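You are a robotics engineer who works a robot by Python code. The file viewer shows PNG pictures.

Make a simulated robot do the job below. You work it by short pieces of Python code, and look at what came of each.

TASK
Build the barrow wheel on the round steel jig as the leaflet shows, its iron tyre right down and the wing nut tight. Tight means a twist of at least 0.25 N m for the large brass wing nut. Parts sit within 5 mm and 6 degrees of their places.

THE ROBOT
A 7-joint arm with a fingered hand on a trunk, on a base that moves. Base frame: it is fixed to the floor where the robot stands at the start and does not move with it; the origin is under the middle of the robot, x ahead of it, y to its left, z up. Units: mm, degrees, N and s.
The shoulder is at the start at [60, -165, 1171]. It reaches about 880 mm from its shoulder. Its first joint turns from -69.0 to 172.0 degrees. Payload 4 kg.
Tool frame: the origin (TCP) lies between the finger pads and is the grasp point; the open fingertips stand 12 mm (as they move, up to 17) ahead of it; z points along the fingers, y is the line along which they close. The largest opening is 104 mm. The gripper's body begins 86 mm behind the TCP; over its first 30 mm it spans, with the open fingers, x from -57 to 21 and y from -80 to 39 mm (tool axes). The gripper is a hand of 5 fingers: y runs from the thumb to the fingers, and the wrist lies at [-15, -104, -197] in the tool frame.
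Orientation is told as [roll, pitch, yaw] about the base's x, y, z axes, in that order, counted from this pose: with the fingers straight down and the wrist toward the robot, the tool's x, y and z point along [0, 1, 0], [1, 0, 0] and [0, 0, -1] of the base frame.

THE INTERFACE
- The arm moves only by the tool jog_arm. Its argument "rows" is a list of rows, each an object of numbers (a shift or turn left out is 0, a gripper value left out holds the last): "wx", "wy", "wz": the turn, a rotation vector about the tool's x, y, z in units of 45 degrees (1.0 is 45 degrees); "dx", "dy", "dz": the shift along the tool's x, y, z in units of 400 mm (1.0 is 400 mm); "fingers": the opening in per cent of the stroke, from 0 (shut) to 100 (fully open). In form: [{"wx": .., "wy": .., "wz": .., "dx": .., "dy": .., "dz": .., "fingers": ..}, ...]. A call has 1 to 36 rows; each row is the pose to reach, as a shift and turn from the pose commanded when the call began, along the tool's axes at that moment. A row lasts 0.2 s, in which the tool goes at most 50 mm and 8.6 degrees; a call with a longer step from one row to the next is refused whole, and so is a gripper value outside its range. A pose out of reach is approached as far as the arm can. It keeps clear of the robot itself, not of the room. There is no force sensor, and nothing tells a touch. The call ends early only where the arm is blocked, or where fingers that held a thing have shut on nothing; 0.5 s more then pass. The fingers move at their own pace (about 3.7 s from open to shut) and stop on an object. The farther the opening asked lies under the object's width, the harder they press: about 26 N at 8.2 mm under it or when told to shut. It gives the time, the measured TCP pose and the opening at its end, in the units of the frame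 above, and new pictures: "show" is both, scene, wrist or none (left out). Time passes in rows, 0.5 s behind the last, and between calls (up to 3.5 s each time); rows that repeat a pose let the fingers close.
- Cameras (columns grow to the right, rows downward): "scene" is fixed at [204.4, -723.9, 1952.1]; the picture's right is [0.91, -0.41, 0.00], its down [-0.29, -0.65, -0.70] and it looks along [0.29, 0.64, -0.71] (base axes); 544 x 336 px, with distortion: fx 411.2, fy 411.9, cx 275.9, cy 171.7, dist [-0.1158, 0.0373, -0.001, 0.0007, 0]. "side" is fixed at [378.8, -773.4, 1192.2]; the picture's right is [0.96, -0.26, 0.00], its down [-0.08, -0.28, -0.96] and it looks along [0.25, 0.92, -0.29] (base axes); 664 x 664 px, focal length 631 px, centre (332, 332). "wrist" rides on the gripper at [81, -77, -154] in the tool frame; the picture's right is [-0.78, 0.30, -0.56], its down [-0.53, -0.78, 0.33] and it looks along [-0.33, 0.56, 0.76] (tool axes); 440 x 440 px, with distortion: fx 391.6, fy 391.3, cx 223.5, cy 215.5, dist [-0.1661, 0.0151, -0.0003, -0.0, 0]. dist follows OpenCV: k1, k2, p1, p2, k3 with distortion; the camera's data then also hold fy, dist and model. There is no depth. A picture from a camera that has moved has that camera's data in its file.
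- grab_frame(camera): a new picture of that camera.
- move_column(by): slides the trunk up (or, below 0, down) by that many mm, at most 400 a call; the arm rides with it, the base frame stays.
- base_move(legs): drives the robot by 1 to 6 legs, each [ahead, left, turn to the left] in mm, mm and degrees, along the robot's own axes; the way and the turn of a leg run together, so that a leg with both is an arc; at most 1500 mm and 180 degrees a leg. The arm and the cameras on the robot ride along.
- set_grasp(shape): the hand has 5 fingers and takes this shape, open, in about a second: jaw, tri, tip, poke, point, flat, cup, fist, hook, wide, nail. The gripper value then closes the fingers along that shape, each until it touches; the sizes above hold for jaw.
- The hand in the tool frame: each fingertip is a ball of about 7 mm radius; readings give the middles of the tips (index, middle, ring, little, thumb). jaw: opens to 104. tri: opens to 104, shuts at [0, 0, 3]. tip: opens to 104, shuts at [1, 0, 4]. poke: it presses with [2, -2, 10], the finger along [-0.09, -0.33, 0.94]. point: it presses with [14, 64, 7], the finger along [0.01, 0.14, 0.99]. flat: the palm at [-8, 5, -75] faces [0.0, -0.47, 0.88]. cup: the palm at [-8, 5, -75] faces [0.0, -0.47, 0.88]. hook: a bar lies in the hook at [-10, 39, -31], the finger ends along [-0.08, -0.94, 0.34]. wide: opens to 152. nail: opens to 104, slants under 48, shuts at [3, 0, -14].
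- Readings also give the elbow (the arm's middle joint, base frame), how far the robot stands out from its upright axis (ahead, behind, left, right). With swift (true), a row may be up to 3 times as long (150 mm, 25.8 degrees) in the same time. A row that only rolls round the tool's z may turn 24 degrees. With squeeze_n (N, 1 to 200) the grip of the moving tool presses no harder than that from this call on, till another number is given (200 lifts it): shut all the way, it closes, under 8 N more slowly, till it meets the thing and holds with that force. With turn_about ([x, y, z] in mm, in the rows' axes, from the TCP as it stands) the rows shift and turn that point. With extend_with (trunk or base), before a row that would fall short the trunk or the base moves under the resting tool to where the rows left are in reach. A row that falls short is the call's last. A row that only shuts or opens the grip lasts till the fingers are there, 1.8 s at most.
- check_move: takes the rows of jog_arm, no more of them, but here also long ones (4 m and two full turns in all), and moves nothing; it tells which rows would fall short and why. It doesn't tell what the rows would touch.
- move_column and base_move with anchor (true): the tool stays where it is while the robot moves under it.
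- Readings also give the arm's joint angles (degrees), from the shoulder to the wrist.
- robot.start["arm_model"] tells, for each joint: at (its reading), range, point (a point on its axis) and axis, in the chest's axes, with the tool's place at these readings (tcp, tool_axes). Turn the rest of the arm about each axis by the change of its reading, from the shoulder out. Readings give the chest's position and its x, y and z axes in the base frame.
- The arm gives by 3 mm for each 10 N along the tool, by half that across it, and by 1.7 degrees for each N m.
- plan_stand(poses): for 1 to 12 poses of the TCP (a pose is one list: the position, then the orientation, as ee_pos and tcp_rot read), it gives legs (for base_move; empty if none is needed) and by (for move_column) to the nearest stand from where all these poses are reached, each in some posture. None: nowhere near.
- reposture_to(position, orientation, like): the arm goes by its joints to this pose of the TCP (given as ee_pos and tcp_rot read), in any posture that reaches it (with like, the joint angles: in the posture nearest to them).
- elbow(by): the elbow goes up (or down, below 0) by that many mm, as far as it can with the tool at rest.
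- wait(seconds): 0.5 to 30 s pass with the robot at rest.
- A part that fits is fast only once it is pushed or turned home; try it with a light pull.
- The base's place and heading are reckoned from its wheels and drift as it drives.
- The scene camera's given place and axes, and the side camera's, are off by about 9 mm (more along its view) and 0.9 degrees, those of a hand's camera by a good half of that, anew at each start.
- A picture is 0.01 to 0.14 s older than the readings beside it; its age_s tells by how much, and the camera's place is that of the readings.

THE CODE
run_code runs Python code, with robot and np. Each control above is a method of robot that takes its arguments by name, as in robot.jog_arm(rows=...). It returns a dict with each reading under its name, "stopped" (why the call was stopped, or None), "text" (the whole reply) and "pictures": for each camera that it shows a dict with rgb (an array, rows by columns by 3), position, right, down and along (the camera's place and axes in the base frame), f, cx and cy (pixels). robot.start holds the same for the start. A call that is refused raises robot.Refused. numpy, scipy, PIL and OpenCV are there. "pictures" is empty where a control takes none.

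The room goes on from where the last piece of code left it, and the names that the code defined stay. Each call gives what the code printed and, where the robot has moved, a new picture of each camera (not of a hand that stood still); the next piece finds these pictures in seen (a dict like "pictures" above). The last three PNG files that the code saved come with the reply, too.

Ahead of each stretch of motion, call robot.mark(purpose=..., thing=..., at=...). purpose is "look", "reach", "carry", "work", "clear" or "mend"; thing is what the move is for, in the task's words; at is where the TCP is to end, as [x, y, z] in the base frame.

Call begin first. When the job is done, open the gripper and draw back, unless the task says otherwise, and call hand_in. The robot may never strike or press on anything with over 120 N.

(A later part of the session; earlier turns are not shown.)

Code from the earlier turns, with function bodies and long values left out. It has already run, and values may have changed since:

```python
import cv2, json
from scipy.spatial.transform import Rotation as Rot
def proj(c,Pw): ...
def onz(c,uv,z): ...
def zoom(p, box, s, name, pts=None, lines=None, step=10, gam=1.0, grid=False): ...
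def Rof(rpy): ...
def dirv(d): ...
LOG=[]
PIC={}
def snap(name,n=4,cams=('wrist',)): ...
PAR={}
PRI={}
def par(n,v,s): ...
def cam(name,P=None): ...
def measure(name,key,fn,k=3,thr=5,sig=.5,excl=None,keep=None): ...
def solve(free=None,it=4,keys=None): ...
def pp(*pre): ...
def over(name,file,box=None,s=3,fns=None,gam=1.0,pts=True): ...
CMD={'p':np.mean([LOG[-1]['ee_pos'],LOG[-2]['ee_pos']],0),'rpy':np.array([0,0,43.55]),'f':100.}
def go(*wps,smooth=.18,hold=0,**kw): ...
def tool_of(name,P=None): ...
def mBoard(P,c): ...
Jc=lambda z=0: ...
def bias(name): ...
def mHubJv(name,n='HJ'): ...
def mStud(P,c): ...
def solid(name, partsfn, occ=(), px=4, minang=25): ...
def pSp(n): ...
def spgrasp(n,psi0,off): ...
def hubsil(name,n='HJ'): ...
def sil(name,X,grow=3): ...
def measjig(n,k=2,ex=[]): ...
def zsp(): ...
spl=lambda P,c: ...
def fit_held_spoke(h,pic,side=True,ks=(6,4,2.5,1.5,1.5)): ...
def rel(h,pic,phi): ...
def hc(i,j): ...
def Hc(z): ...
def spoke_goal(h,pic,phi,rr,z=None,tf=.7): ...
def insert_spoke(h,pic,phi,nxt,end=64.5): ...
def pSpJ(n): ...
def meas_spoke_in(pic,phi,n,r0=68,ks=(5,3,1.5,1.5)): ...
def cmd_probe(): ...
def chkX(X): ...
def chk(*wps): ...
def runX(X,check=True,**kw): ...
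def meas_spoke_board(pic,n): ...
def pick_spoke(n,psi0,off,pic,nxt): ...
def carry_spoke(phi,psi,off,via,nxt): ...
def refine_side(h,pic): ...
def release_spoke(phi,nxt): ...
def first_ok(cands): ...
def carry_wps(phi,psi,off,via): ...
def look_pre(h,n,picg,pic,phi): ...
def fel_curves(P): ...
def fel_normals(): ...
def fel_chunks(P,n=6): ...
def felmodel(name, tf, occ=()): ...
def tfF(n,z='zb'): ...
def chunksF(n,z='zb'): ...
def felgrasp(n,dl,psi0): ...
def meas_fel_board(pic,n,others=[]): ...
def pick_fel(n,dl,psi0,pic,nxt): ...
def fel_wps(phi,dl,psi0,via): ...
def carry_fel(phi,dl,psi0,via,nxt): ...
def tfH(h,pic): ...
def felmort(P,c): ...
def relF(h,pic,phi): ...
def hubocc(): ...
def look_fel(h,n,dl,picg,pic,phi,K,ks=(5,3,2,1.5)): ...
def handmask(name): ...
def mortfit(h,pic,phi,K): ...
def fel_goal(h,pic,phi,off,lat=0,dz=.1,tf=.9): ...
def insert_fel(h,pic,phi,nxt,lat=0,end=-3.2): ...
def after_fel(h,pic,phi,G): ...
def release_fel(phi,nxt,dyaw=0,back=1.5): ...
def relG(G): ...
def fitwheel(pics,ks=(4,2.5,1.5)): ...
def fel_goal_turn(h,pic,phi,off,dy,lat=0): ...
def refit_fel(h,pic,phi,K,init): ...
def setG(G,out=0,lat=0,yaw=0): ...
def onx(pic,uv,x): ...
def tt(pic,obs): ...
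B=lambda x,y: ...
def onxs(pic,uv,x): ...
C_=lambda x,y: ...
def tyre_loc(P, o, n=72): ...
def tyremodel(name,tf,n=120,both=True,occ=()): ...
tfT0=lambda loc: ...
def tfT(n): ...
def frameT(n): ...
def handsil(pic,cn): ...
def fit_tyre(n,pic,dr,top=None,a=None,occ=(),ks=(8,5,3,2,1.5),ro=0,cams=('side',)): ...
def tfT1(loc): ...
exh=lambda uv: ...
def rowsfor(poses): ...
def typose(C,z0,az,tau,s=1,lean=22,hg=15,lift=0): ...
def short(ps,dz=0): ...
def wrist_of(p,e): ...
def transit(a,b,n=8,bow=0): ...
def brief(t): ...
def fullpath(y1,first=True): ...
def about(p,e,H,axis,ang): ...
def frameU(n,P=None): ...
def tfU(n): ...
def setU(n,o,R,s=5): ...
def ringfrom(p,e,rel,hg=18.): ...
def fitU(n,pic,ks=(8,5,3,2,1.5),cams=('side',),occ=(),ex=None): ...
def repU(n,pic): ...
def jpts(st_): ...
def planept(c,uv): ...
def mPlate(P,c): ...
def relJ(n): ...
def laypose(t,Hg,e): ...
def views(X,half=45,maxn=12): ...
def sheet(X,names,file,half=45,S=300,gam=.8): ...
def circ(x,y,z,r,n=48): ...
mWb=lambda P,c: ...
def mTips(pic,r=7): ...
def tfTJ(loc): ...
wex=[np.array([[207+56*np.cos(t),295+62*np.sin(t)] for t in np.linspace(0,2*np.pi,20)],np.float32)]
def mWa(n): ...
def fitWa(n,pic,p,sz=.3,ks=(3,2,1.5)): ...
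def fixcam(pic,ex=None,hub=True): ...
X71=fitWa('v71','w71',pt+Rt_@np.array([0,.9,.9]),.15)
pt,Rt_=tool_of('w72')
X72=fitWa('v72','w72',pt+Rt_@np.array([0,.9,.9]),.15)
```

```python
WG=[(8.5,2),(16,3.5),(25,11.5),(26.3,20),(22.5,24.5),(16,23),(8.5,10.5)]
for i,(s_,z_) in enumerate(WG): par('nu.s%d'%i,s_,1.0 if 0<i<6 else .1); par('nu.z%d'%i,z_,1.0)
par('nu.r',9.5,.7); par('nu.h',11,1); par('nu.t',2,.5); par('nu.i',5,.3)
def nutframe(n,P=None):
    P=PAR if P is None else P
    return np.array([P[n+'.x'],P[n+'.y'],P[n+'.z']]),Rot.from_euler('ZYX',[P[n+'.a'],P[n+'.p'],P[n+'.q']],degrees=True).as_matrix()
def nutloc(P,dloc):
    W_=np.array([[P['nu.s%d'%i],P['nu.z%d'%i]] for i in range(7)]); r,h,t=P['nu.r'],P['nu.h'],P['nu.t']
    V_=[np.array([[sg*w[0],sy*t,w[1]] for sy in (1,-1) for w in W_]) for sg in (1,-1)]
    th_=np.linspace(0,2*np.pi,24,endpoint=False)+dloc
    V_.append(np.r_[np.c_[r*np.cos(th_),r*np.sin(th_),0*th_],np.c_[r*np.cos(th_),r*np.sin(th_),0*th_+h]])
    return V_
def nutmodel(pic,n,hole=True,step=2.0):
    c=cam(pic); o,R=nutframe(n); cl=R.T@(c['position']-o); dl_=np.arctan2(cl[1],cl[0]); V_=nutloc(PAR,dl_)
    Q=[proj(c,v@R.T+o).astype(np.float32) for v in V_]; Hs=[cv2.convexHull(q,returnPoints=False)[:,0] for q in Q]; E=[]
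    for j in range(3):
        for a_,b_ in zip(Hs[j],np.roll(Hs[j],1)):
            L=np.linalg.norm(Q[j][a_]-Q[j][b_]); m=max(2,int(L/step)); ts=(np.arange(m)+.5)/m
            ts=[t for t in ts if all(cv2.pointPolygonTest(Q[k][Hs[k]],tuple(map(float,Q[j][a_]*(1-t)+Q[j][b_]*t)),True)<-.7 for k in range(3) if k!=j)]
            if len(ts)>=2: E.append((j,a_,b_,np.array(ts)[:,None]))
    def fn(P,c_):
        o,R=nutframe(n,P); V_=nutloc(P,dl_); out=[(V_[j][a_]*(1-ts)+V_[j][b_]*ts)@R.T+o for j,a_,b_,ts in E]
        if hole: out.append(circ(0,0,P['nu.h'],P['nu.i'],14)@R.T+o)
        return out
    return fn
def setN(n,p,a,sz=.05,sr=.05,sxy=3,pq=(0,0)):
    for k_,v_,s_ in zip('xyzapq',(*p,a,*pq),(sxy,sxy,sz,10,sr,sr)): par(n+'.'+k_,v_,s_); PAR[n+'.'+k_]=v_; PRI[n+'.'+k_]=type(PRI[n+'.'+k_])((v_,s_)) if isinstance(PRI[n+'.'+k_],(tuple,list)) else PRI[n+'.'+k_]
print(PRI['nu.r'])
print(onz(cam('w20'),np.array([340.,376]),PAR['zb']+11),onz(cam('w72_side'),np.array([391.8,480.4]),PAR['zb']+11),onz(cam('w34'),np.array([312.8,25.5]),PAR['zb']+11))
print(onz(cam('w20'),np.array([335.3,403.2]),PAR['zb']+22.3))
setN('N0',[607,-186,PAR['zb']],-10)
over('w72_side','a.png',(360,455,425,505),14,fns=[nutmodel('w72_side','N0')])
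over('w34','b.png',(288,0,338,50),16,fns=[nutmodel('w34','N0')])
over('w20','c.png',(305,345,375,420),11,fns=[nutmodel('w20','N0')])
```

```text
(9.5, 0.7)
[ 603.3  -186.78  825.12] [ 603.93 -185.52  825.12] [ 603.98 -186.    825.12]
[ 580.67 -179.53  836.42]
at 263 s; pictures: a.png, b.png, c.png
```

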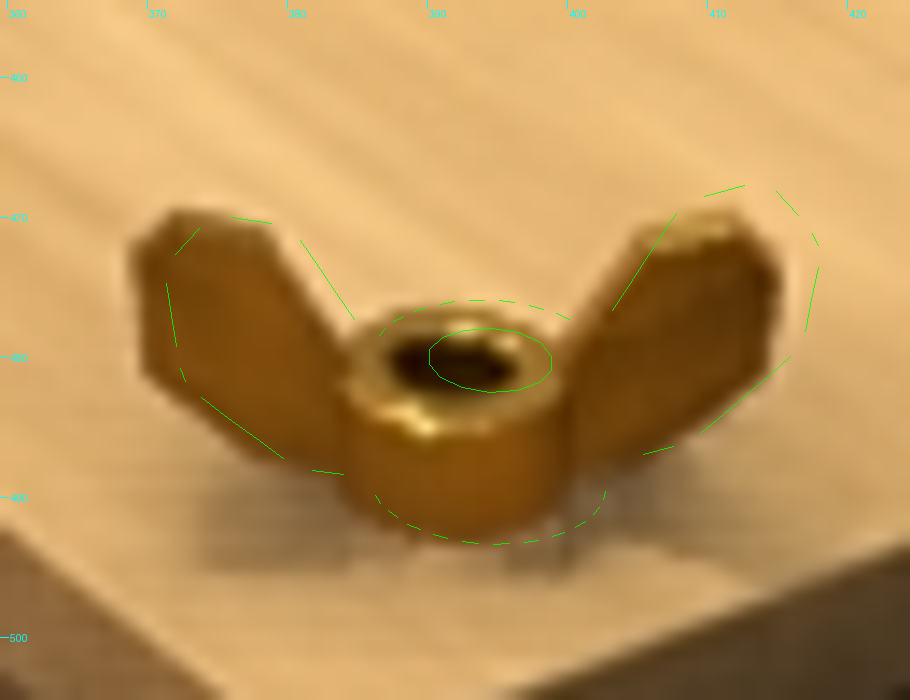

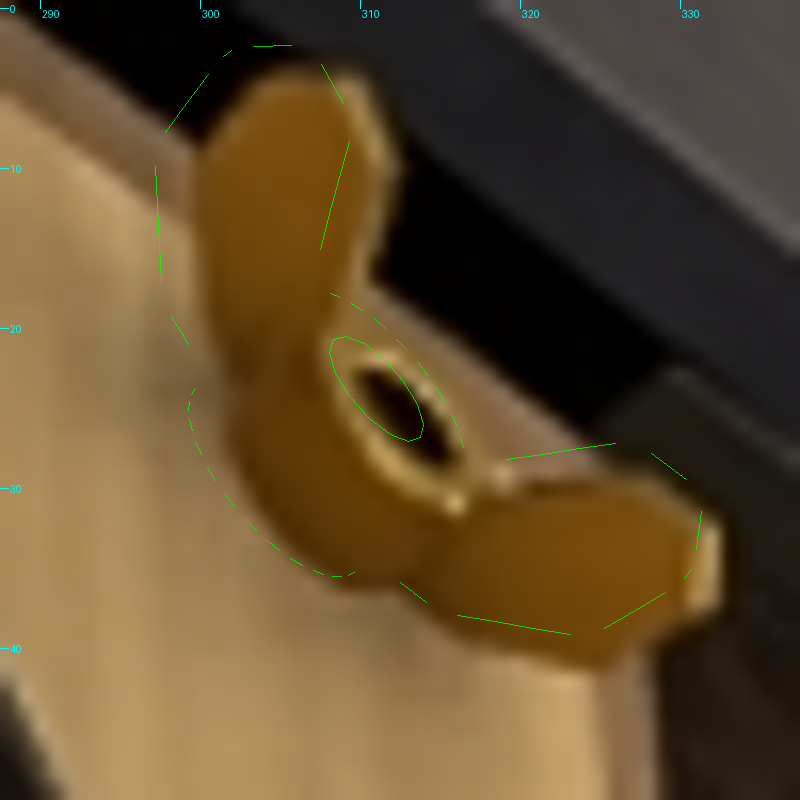

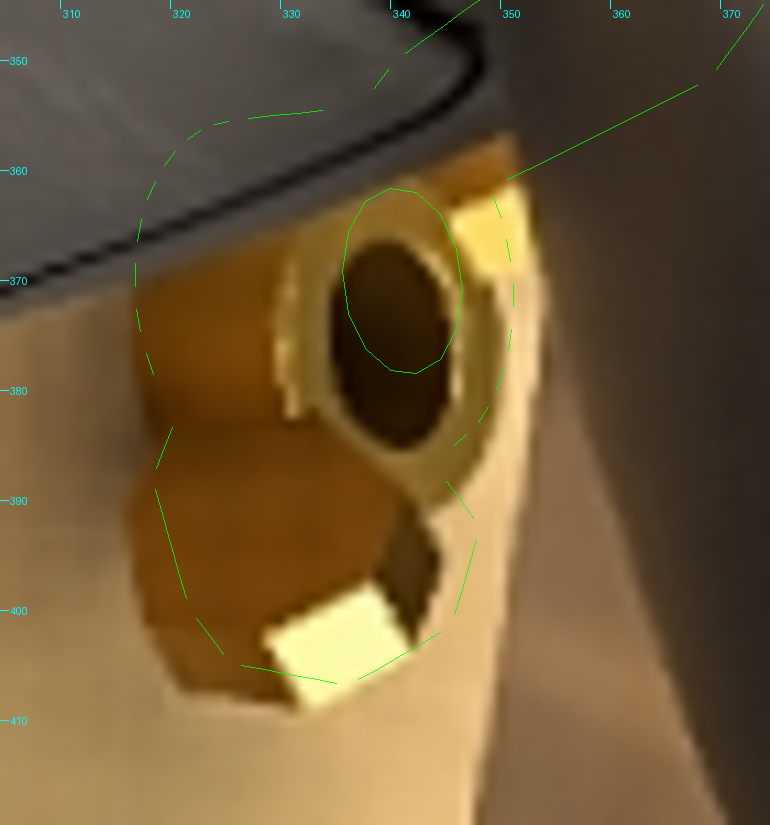

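```python
setN('N0',[603.7,-186.2,PAR['zb']],-17.5)
ex20=[np.array([[300,378],[352,355],[356,372],[380,372],[380,320],[300,320]],np.float32)]
for it_,k in enumerate((1.5,1.5,1.2,1.2)):
    measure('w72_side','N0',nutmodel('w72_side','N0',step=1.),k=k,thr=6); measure('w34','N0',nutmodel('w34','N0',step=1.),k=k,thr=6); measure('w20','N0',nutmodel('w20','N0',step=1.5),k=k,thr=6,excl=ex20)
    solve(['N0.','w20:','w34:']+(['nu.'] if it_ else []))
pp('N0.'); pp('nu.')
over('w72_side','a.png',(360,455,425,505),14,fns=[nutmodel('w72_side','N0',step=.5)])
over('w34','b.png',(288,0,338,50),16,fns=[nutmodel('w34','N0',step=.5)])
over('w20','c.png',(305,345,375,420),11,fns=[nutmodel('w20','N0',step=.5)])
```

```text
N0.x=603.76(0.09)  N0.y=-185.94(0.15)  N0.z=814.17(0.05)  N0.a=-17.34(0.37)  N0.p=0.00(0.05)  N0.q=0.00(0.05)
nu.s0=8.50(0.10)  nu.z0=1.36(0.35)  nu.s1=16.05(0.48)  nu.z1=3.61(0.37)  nu.s2=24.74(0.20)  nu.z2=10.98(0.27)  nu.s3=25.99(0.14)  nu.z3=19.92(0.34)  nu.s4=22.08(0.31)  nu.z4=24.07(0.23)  nu.s5=15.12(0.27)  nu.z5=22.31(0.28)  nu.s6=8.48(0.10)  nu.z6=11.72(0.42)  nu.r=9.07(0.11)  nu.h=10.92(0.14)  nu.t=2.07(0.16)  nu.i=5.11(0.09)
at 263 s; pictures: a.png, b.png, c.png
```

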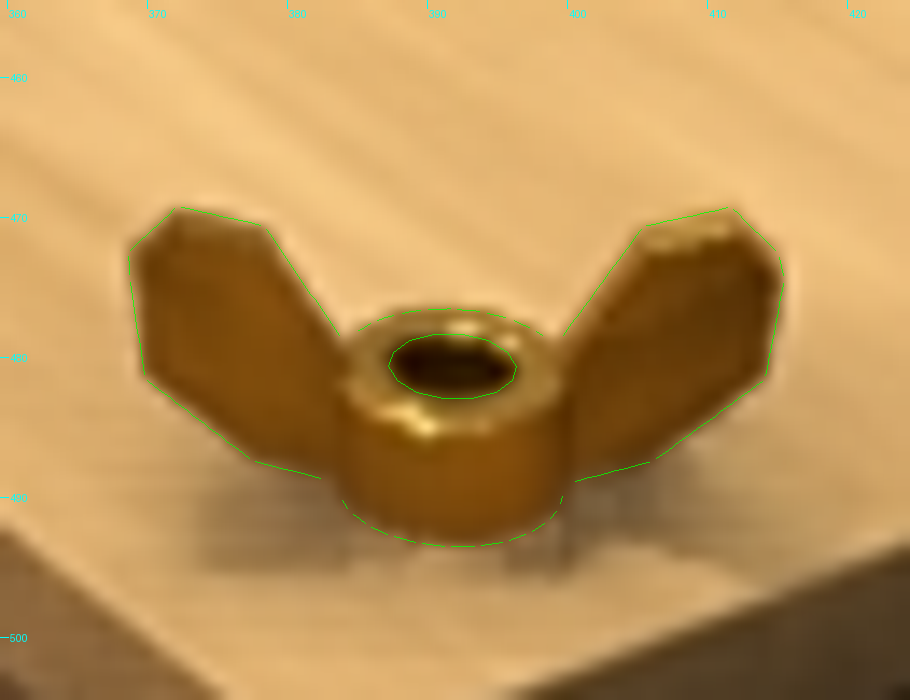

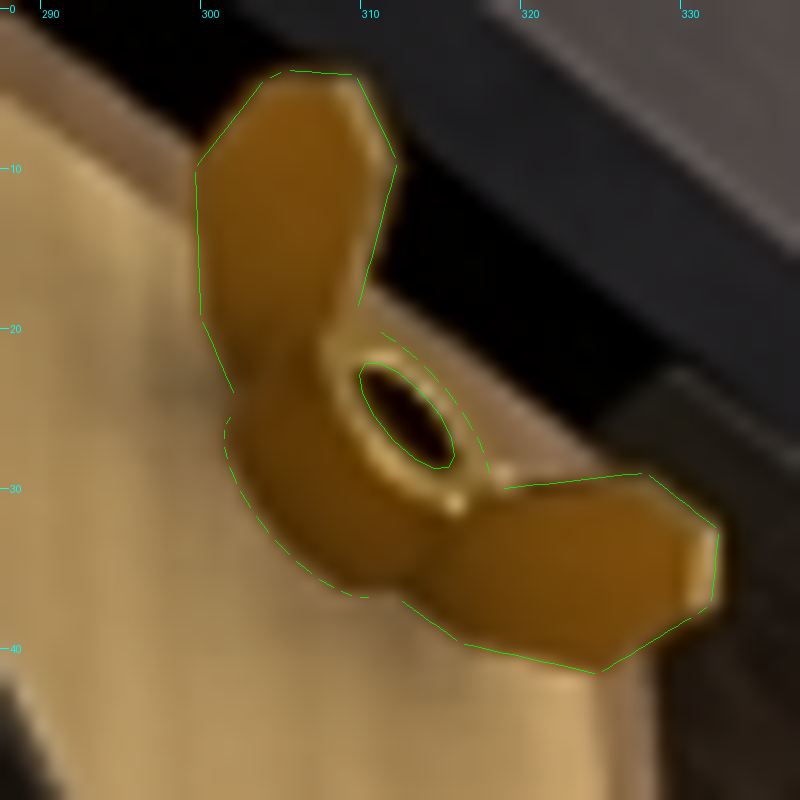

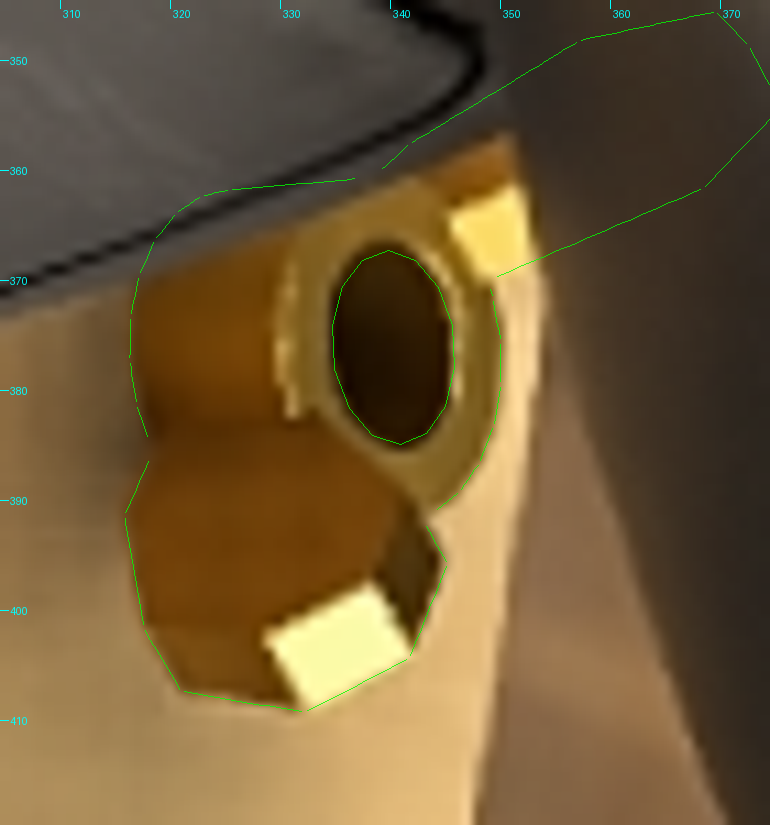

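```python
YN=PAR['N0.a']-90
gn=np.array([PAR['N0.x'],PAR['N0.y'],PAR['zb']+12.3])-1.5*dirv(YN)
wp=[dict(p=[560,520,912],f=50),dict(p=[670,170,905],rpy=[0,0,-68],f=34,v=240),dict(p=gn+[8,45,50],rpy=[0,0,YN+4],v=240),dict(p=gn+[0,0,32],rpy=[0,0,YN],v=120)]
print(chk(dict(d=[0,0,25],f=56),*wp))
robot.mark(purpose='clear',thing='washer',at=list(map(float,CMD['p']+[0,0,25])))
go(dict(f=56,t=.8),dict(d=[0,0,22],v=70))
snap('w73',cams=('wrist','side')); fixcam('w73',[np.array([[180+52*np.cos(t),302+56*np.sin(t)] for t in np.linspace(0,2*np.pi,20)],np.float32)])
X73=fitWa('v73','w73',Jc(878.1),1.5)
over('w73','a.png',(110,230,260,380),6,fns=[mWa('v73'),mStud,mHubJv('w73')],gam=.6)
zoom(PIC['w73_side'],(195,265,265,310),14,'c.png',gam=.7)
if abs(X73[2]-878.1)<1.2:
    robot.mark(purpose='reach',thing='wing nut',at=list(map(float,gn)))
    go(*wp); snap('w74',cams=('wrist','side','scene')); print(LOG[-1]['fingertips'])
```

```text
every row is in reach
True
t 265.4 cmd [525.98 579.73 904.2    0.     0.   -35.    56.  ] err [-0.18  0.77 -0.5 ] [-0.1  0.1 -0.3] w 58.7 q [87.2, 15.3, -113.0, 96.6, -107.0, 102.2, -17.2]
bias (array([-1.13,  2.  , -0.27]), array([-0.14,  0.1 , -0.29]))
v73 [526.15 582.93 879.05] in tool [ 1.79  0.42 24.87]
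t 271.0 cmd [ 604.21 -184.51  858.42    0.      0.   -107.34   34.  ] err [-0.61  1.11 -1.62] [-0.1   0.1   0.04] w 34.6 q [89.6, 125.0, -124.9, 96.5, -125.1, 79.3, -43.9]
[[8.9, 25.4, 3.9], [-9.2, 24.9, 3.9], [-25.3, -7.1, -53.8], [-37.7, -7.8, -62.6], [0.0, -25.4, 3.2]]
at 271 s; pictures: scene, wrist, side, a.png, c.png
```

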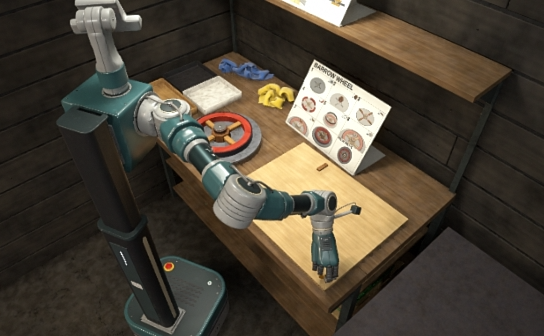

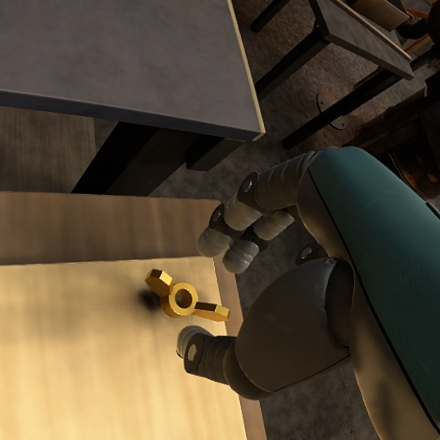

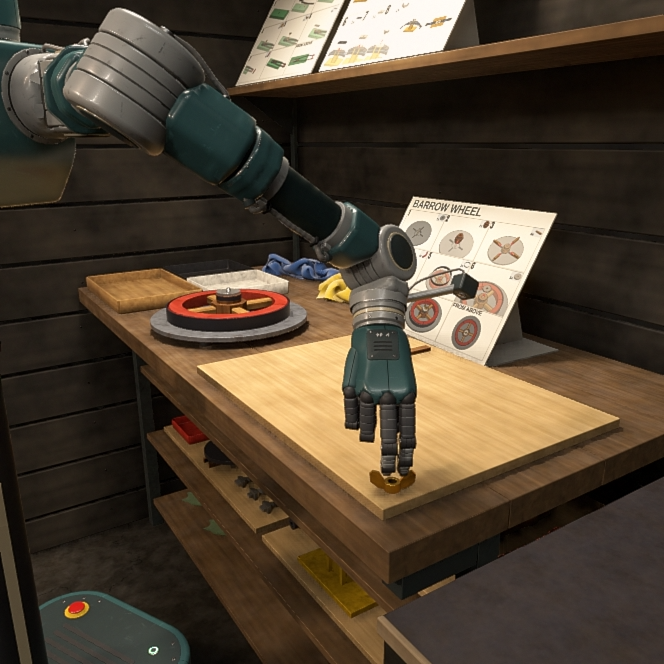

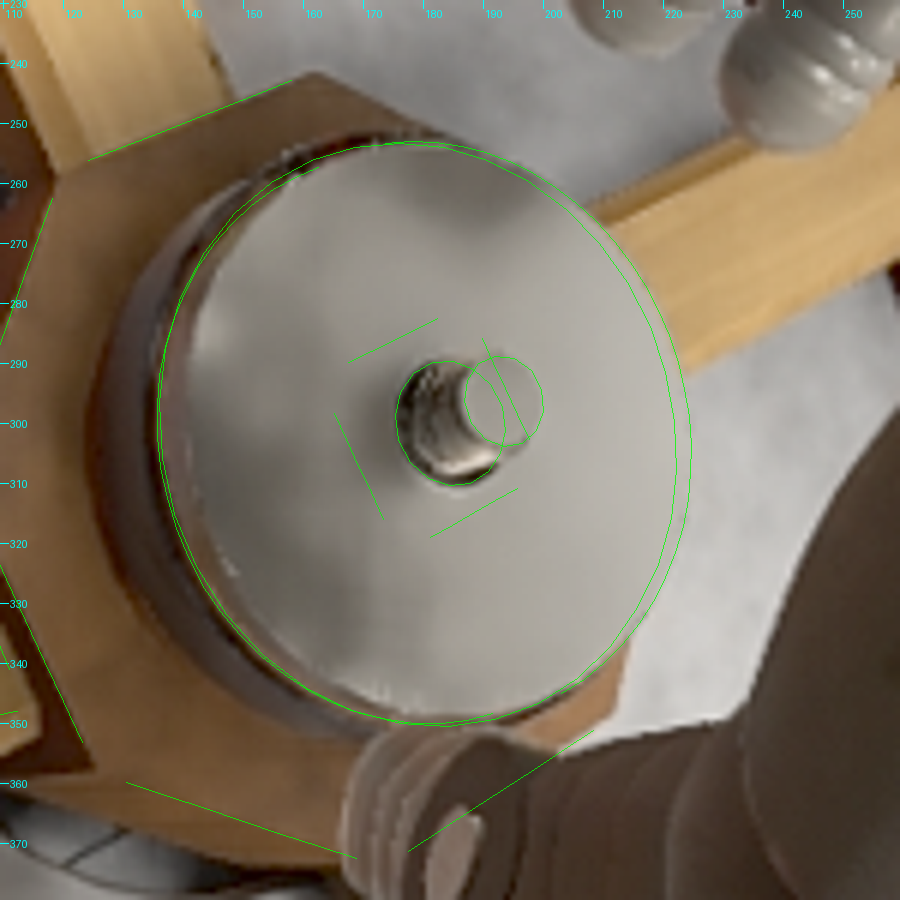

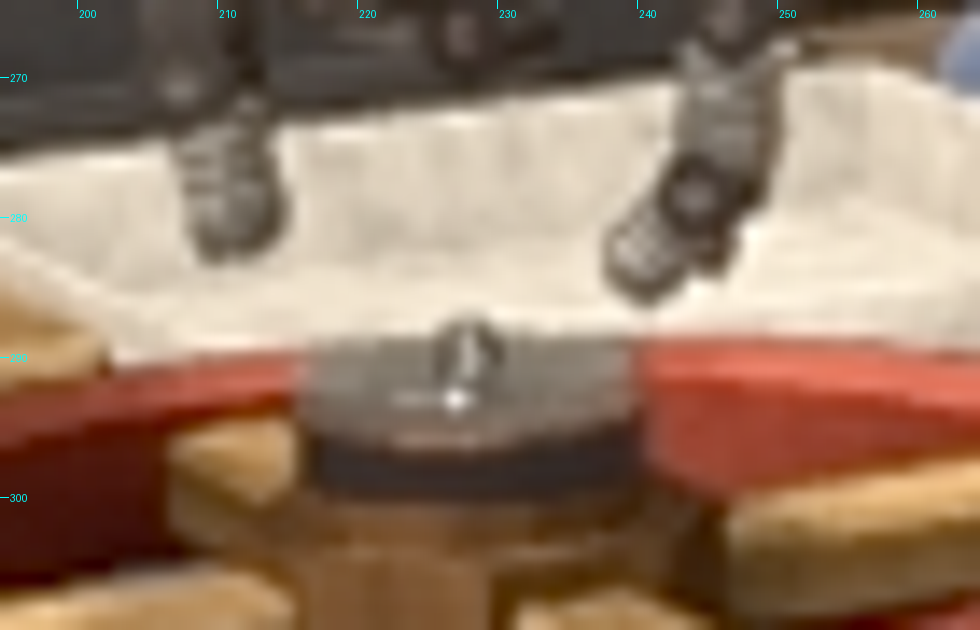

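```python
for it_,k in enumerate((3,2,1.5,1.2,1.2)):
    measure('w74','board',mBoard,k=max(k,1.5)); measure('w74','N0',nutmodel('w74','N0',step=1.2),k=k,thr=8)
    solve(['w74:']+(['nu.','N0.','w20:','w34:'] if it_>1 else []))
pp('N0.'); pp('nu.'); print(bias('w74'))
pt,Rt_=tool_of('w74'); print('nut in tool',Rt_.T@(nutframe('N0')[0]-pt))
over('w74','a.png',(130,250,240,340),9,fns=[nutmodel('w74','N0',step=.5),mBoard],gam=.8)
for ys in (60,75,85,95):
    ps=[(gn+[0,0,60],[0,0,YN]),(np.array([660,20,905]),[0,0,-60]),(np.array([720,220,910]),[0,0,-10]),(np.array([680,420,910]),[0,0,40]),(Jc(905),[0,0,ys])]+[(Jc(897),[0,0,y_]) for y_ in np.arange(ys,-290,-15)]
    t_=brief(short(ps)); print(ys,t_, ps[int(t_.split(',')[0].split('|')[0])-1][1] if t_!='OK' else '')
```

```text
N0.x=603.66(0.08)  N0.y=-186.13(0.10)  N0.z=814.18(0.05)  N0.a=-17.53(0.16)  N0.p=0.01(0.05)  N0.q=0.01(0.05)
nu.s0=8.50(0.10)  nu.z0=1.57(0.32)  nu.s1=16.15(0.45)  nu.z1=3.90(0.32)  nu.s2=24.91(0.13)  nu.z2=11.26(0.23)  nu.s3=25.89(0.12)  nu.z3=19.98(0.30)  nu.s4=22.05(0.27)  nu.z4=24.12(0.20)  nu.s5=15.12(0.24)  nu.z5=22.26(0.24)  nu.s6=8.48(0.10)  nu.z6=11.81(0.37)  nu.r=9.21(0.05)  nu.h=11.00(0.11)  nu.t=2.31(0.07)  nu.i=5.31(0.06)
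(array([ 0.88,  1.9 , -0.75]), array([-0.07,  0.24, -0.04]))
nut in tool [-0.26  3.98 43.47]
60 OK 
75 OK 
85 OK 
95 OK
at 271 s; pictures: scene, wrist, side, a.png
```

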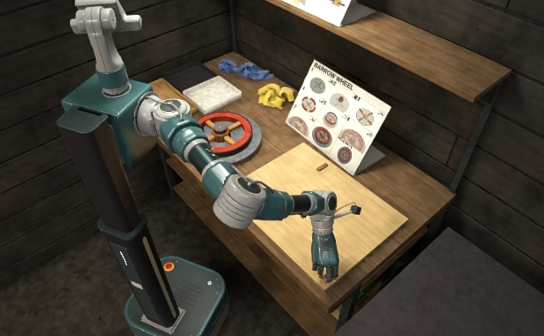

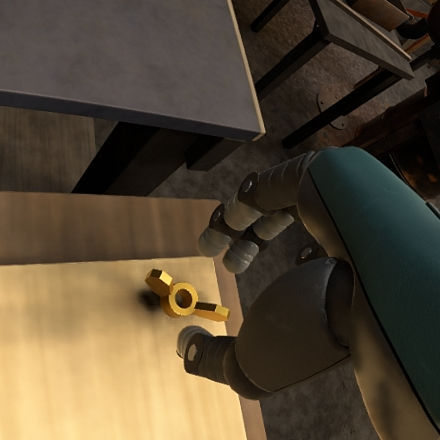

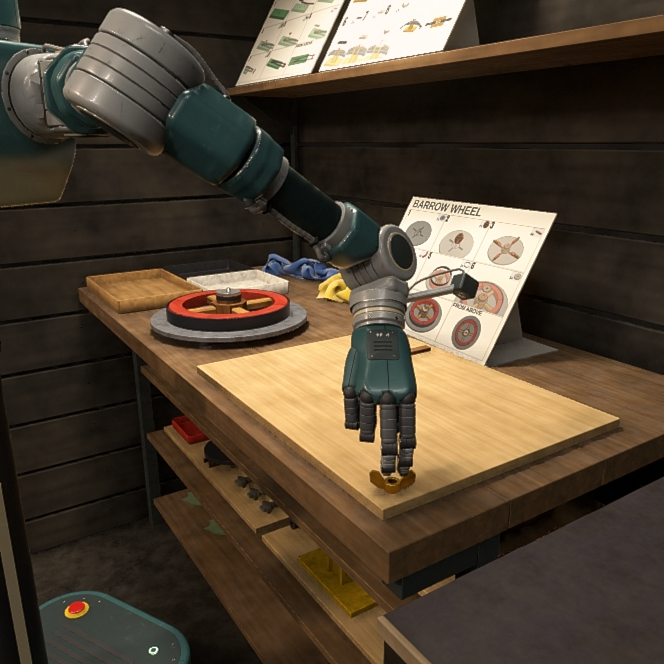

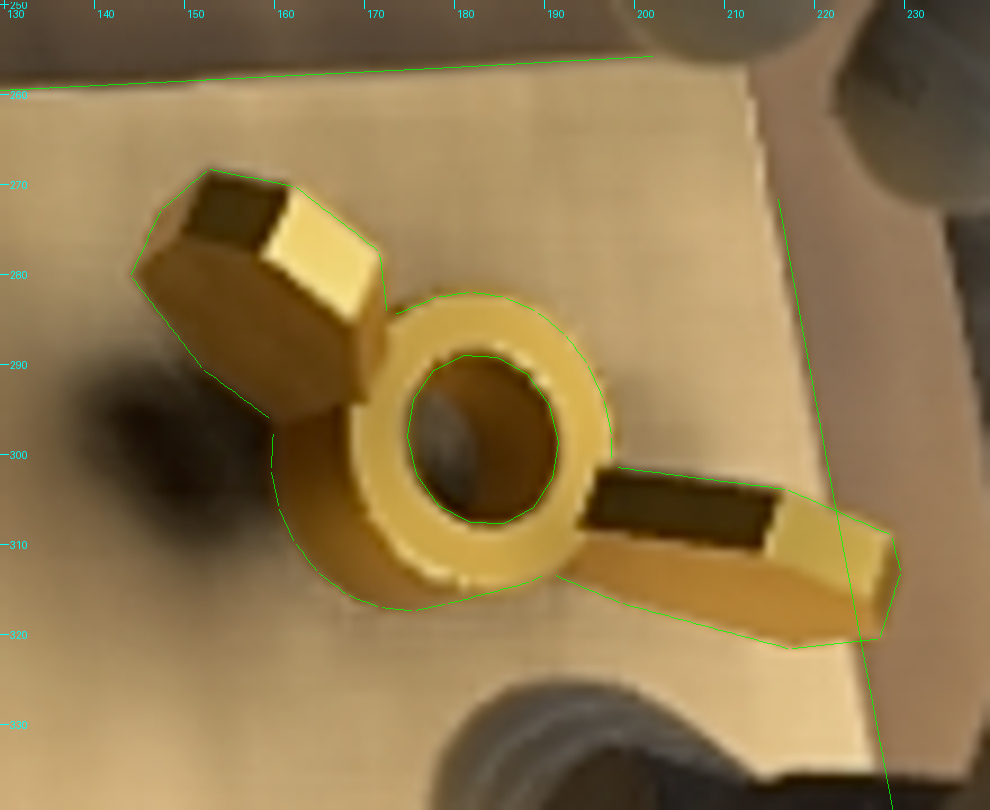

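```python
d_=Rof(CMD['rpy'])@np.array([-0.3,2.7,31.0])
go(dict(d=d_*[1,1,.3],f=30,v=50),dict(d=d_*[0,0,.7],f=25,v=40),dict(f=0),hold=2,squeeze_n=14)
snap('w75',cams=('wrist','side')); print(LOG[-1]['fingertips'])
for k in (3,2,1.5): measure('w75','board',mBoard,k=k); solve(['w75:'])
print(bias('w75'))
over('w75','a.png',(150,220,280,350),7,fns=[nutmodel('w75','N0',step=.5),mTips('w75')],gam=.7)
over('w75_side','c.png',(350,440,435,510),11,fns=[nutmodel('w75_side','N0',step=.5)],gam=.7)
```

```text
t 274.2 cmd [ 603.12 -186.99  827.42    0.      0.   -107.34    0.  ] err [-0.02 -0.41  1.48] [-0.1   0.1   0.04] w 15.2 q [92.3, 122.7, -131.5, 93.0, -125.6, 75.3, -41.9]
[[9.6, 12.9, 2.9], [-8.8, 14.1, 3.0], [-25.5, -4.8, -65.4], [-36.8, -6.4, -69.8], [0.5, -12.3, 1.7]]
(array([0.93, 2.15, 0.13]), array([-0.13,  0.17,  0.03]))
at 274 s; pictures: scene, wrist, side, a.png, c.png
```

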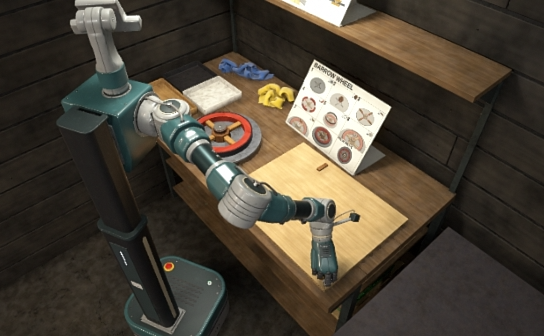

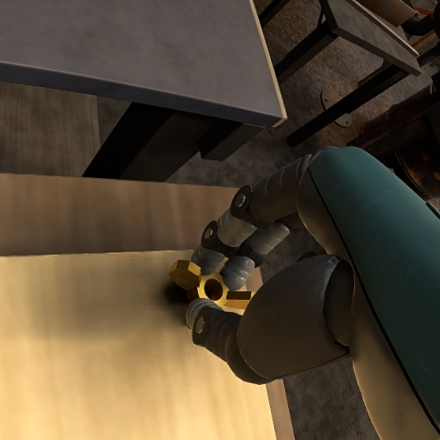

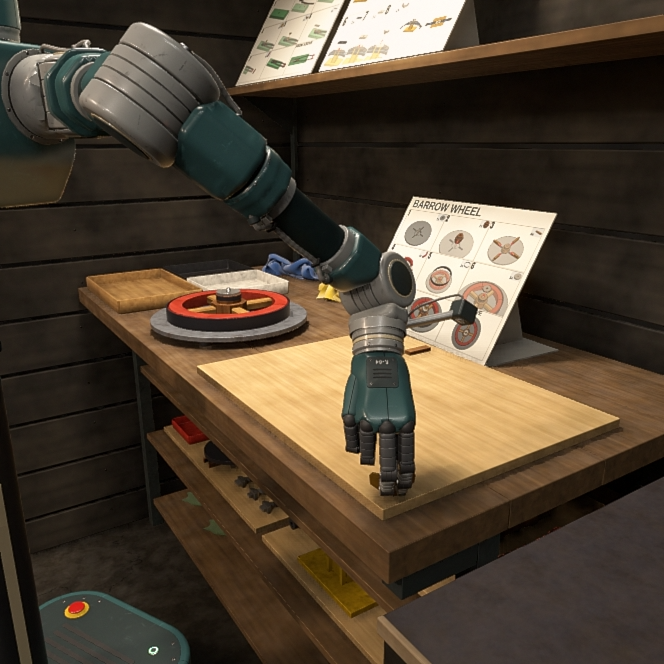

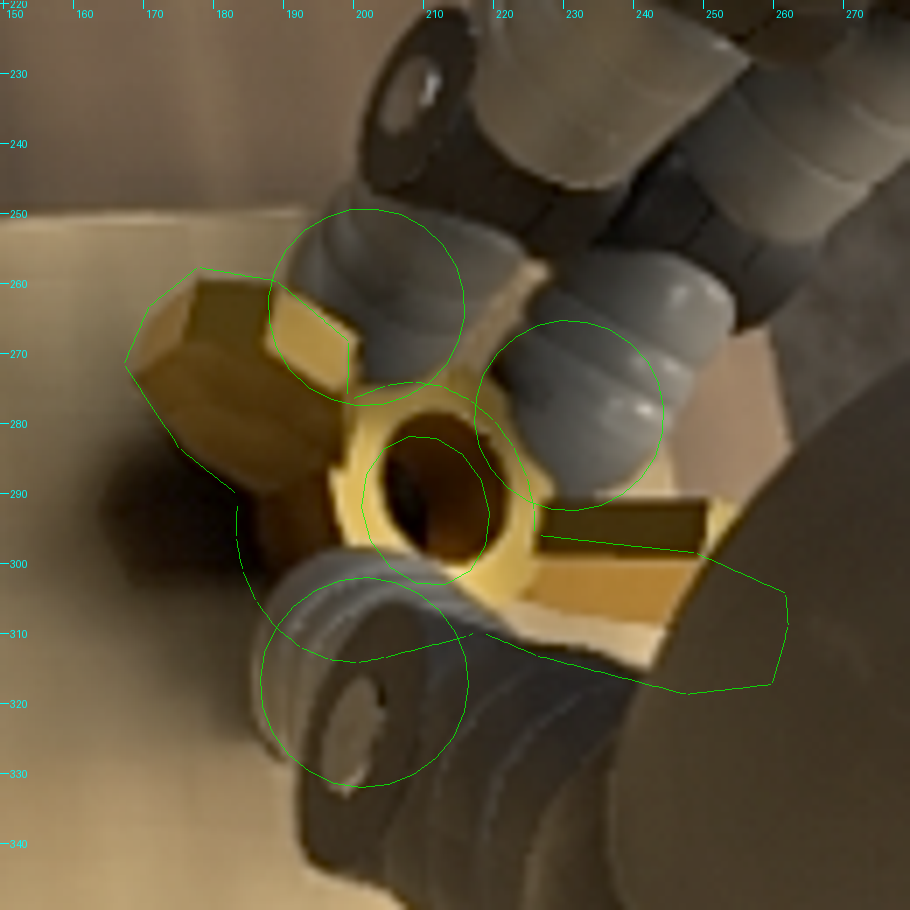

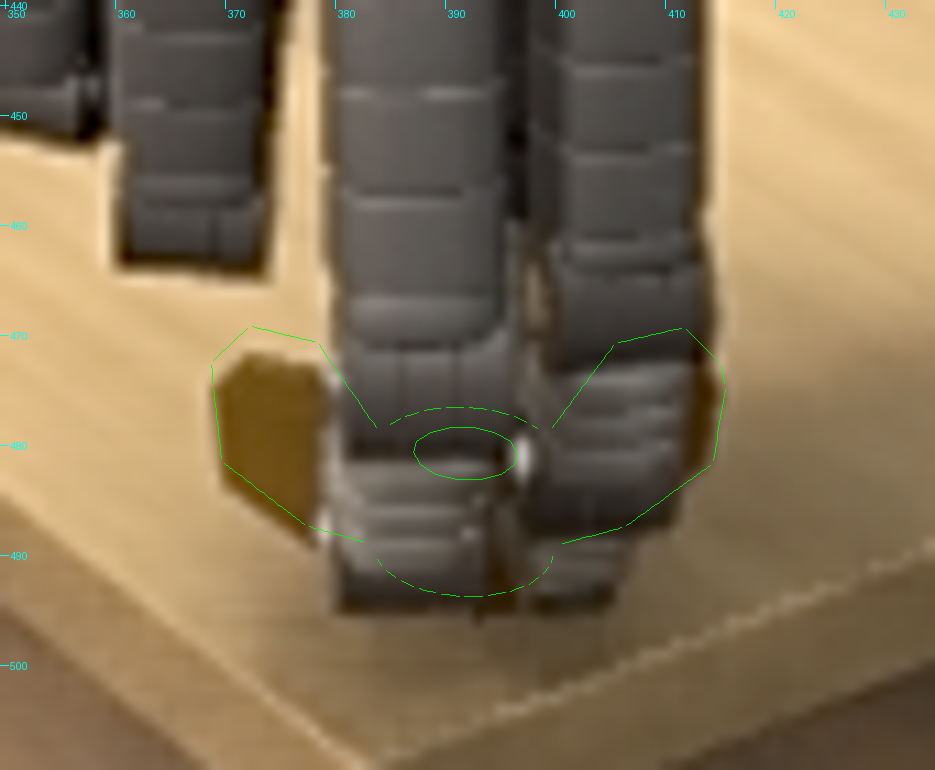

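```python
thumbex=[np.array([[184,312],[189,301],[200,296],[212,299],[223,309],[243,312],[249,295],[262,280],[300,280],[300,400],[184,400]],np.float32)]
def fitN(n,pic,loc,rel,ks=(3,2,1.5,1.2,1.2),sz=.3,sr=1.5,ex=thumbex,side=False,sxy=3):
    pt,Rt=tool_of(pic); yaw=np.degrees(np.arctan2(Rt[1,0],Rt[0,0]))
    setN(n,pt+Rt@np.array(loc),yaw+rel,sz=sz,sr=sr,sxy=sxy)
    for k in ks:
        measure(pic,n,nutmodel(pic,n,step=1.2),k=k,thr=8,excl=ex)
        if side: measure(pic+'_side',n,nutmodel(pic+'_side',n,hole=False,step=.8),k=1.2,thr=8,sig=.7)
        solve([n+'.'])
    o,R=nutframe(n); l=Rt.T@(o-pt); hl=Rt.T@(o+R[:,2]*11-pt)
    print(n,'pos',o,'ang %.1f'%PAR[n+'.a'],'tilt',np.round([PAR[n+'.p'],PAR[n+'.q']],1),'in tool',l,'top in tool',hl,'rel %.1f'%(PAR[n+'.a']-yaw)); return l,PAR[n+'.a']-yaw
pt,Rt_=tool_of('w75')
NL,NR=fitN('n75','w75',[0,3.3,pt[2]-PAR['zb']],6,sz=.1)
over('w75','a.png',(150,220,280,350),7,fns=[nutmodel('w75','n75',step=.5)],gam=.7)
robot.mark(purpose='carry',thing='wing nut',at=list(map(float,Jc(899))))
go(dict(d=[0,0,14],v=30),dict(d=[6,16,26],v=70))
snap('w76',cams=('wrist','side')); print(LOG[-1]['fingertips'])
fitN('n76','w76',NL,NR)
over('w76','b.png',(150,220,280,350),7,fns=[nutmodel('w76','n76',step=.5)],gam=.7)
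over('w76_side','c.png',(350,400,435,470),11,fns=[nutmodel('w76_side','n76',step=.5)],gam=.7)
```

```text
n75 pos [ 602.2  -187.81  814.12] ang -10.4 tilt [0.9 2. ] in tool [-0.86  3.42 13.43] top in tool [-0.67  3.75  2.44] rel 6.9
t 276.2 cmd [ 609.12 -170.99  867.42    0.      0.   -107.34    0.  ] err [-1.62  0.99 -0.92] [-0.1   0.1   0.04] w 14.2 q [88.7, 124.6, -122.7, 98.7, -124.4, 81.7, -42.7]
[[8.7, 12.3, 3.6], [-8.8, 13.6, 4.3], [-25.5, -4.8, -65.4], [-37.3, -5.2, -70.9], [0.5, -12.3, 1.7]]
n76 pos [ 608.02 -171.22  852.94] ang -12.3 tilt [0.6 1.7] in tool [-0.75  2.48 13.41] top in tool [-0.62  2.76  2.41] rel 5.1
at 276 s; pictures: scene, wrist, side, a.png, b.png, c.png
```

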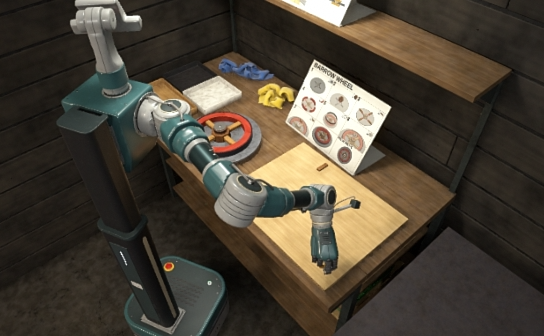

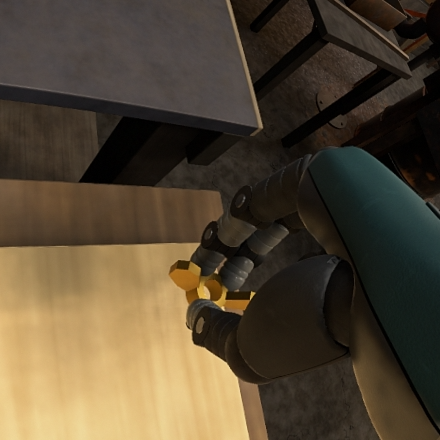

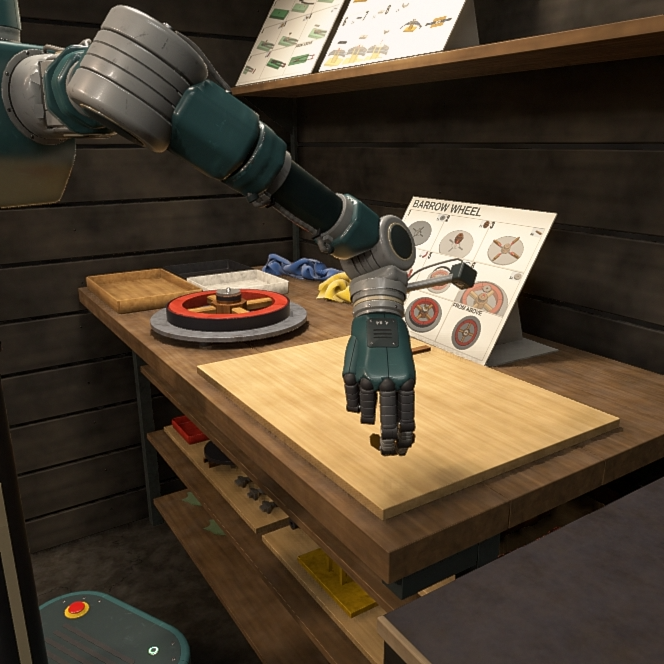

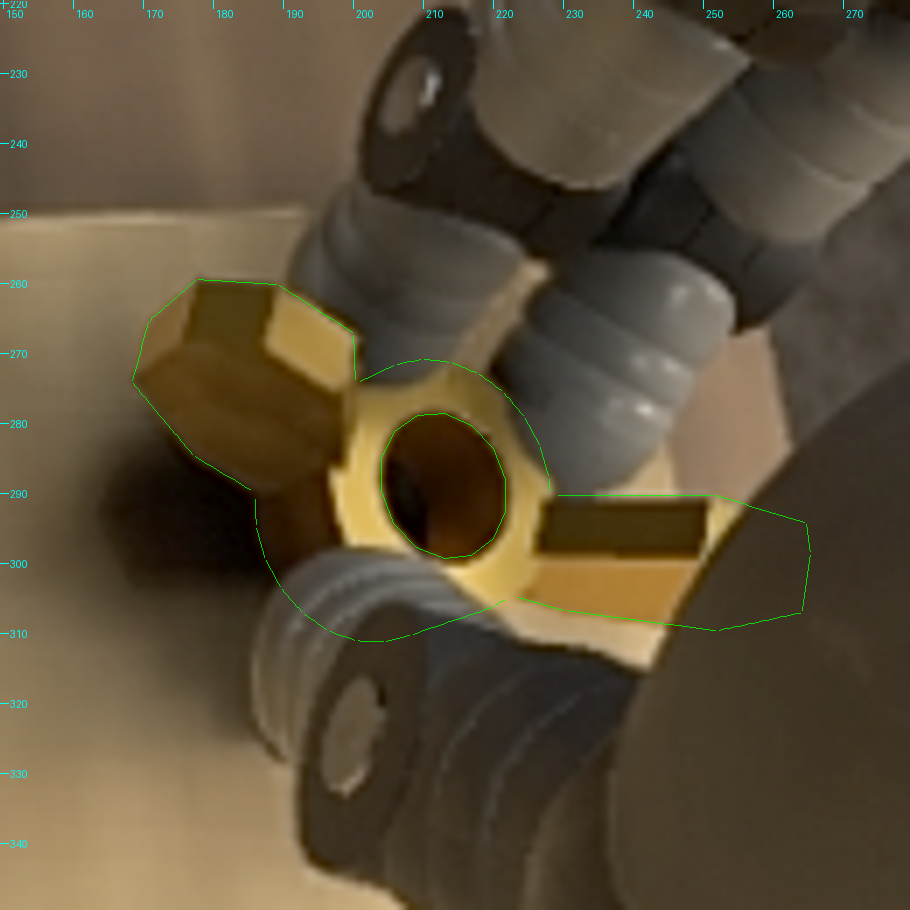

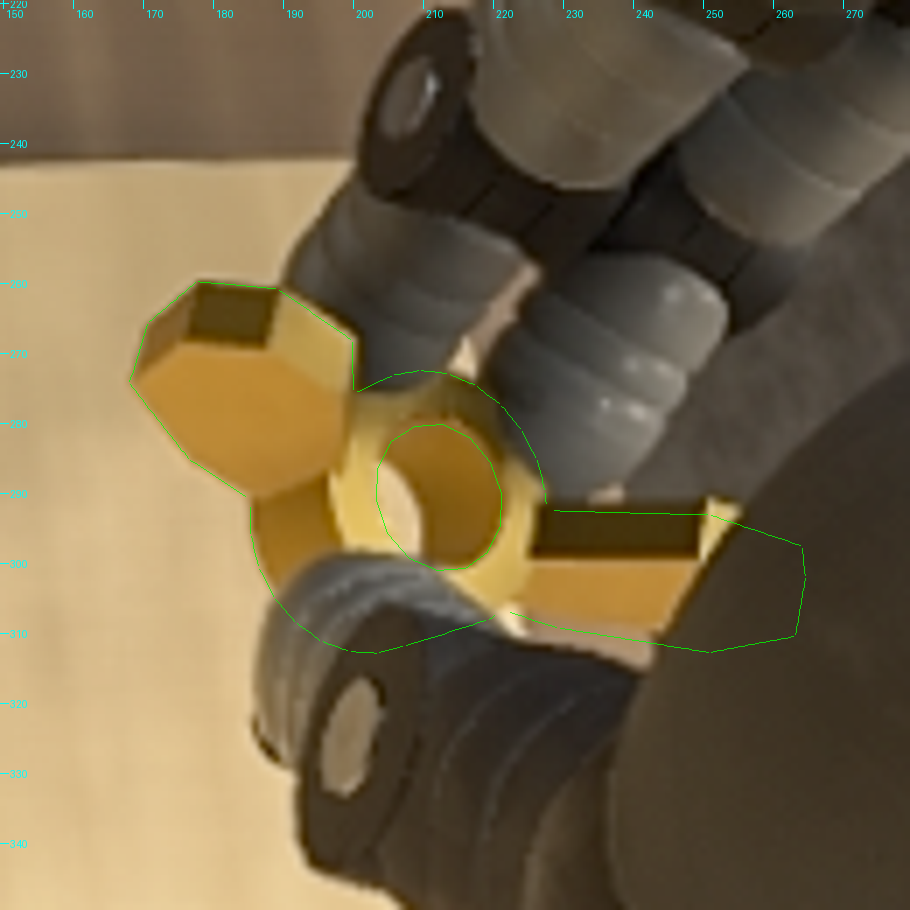

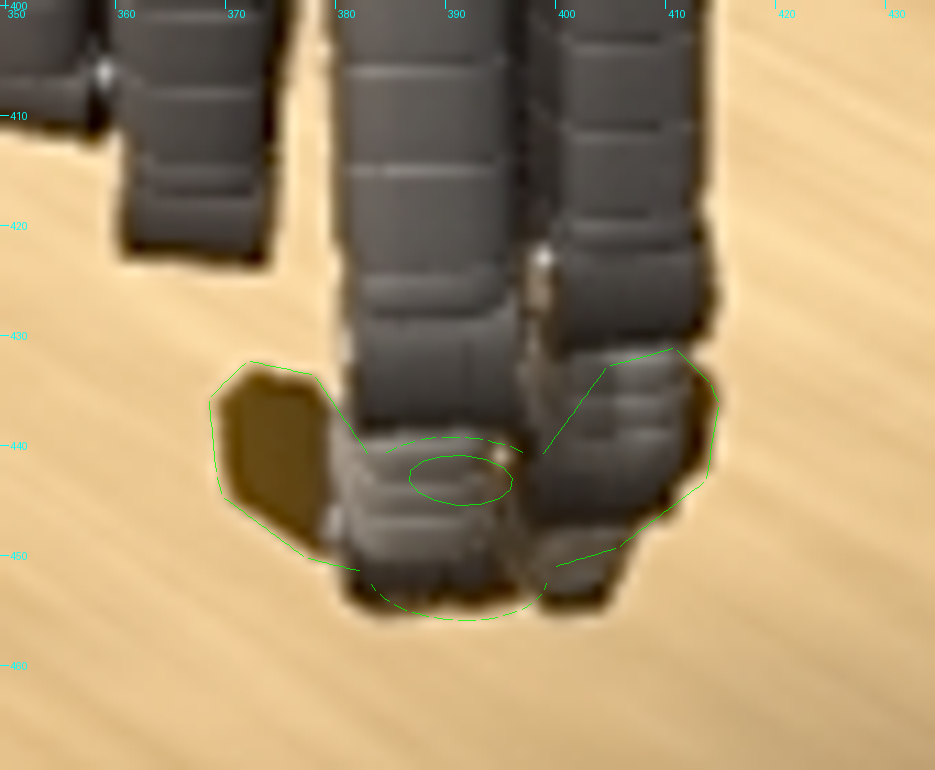

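```python
NL=np.array([-0.7,3.2,13.4]); NR=6.9
YS=75
def nutpose(yaw,zbot,B=np.zeros(3),loc=None):
    return Jc(zbot)-Rof([0,0,yaw])@(NL if loc is None else loc)-B
wp=[dict(p=[660,20,905],rpy=[0,0,-62],v=220,w=55),dict(p=[705,220,915],rpy=[0,0,-12],v=220,w=55),dict(p=[665,420,917],rpy=[0,0,38],v=220,w=55),dict(p=nutpose(YS,901)+[18,-20,0],rpy=[0,0,YS-3],v=200,w=50),dict(p=nutpose(YS,893.5,np.array([-.5,1.5,0])),rpy=[0,0,YS],v=70)]
go(*wp,smooth=.25)
snap('w77',cams=('wrist','side','scene')); print(LOG[-1]['fingertips'],LOG[-1]["joints allow a turn about the tool's z of"])
nex=[np.array([[195+62*np.cos(t),300+58*np.sin(t)] for t in np.linspace(0,2*np.pi,20)],np.float32)]
fixcam('w77',nex)
fitN('n77','w77',NL,NR,ks=(1.5,1.2,1.2))
print(nutframe('n77')[0]-Jc(PAR['zj']+PAR['st.h']))
over('w77','a.png',(130,220,280,370),6,fns=[nutmodel('w77','n77',step=.5),mStud,mHubJv('w77')],gam=.7)
over('w77','b.png',None,2,fns=[mPlate,mBoard,tyremodel('w77',tfTJ),mHubJv('w77')],gam=.7)
over('w77_side','c.png',(195,255,265,305),14,fns=[nutmodel('w77_side','n77',step=.5),mStud],gam=.7)
```

```text
Traceback (most recent call last):
  File "code121", line 6, in <module>
    go(*wp,smooth=.25)
    ~~^^^^^^^^^^^^^^^^
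  File "code15", line 41, in go
    def go(*wps,smooth=.18,hold=0,**kw): return runX(mkrows(wps,smooth,hold),**kw)
                                                ~~~~^^^^^^^^^^^^^^^^^^^^^^^^^^^^^^
  File "code34", line 11, in runX
    r=robot.jog_arm(rows=torows(Y),**kw); LOG.append(r)
Refused: row 5 steps farther than a row can; nothing moved
at 276 s; pictures: scene, wrist, side
```

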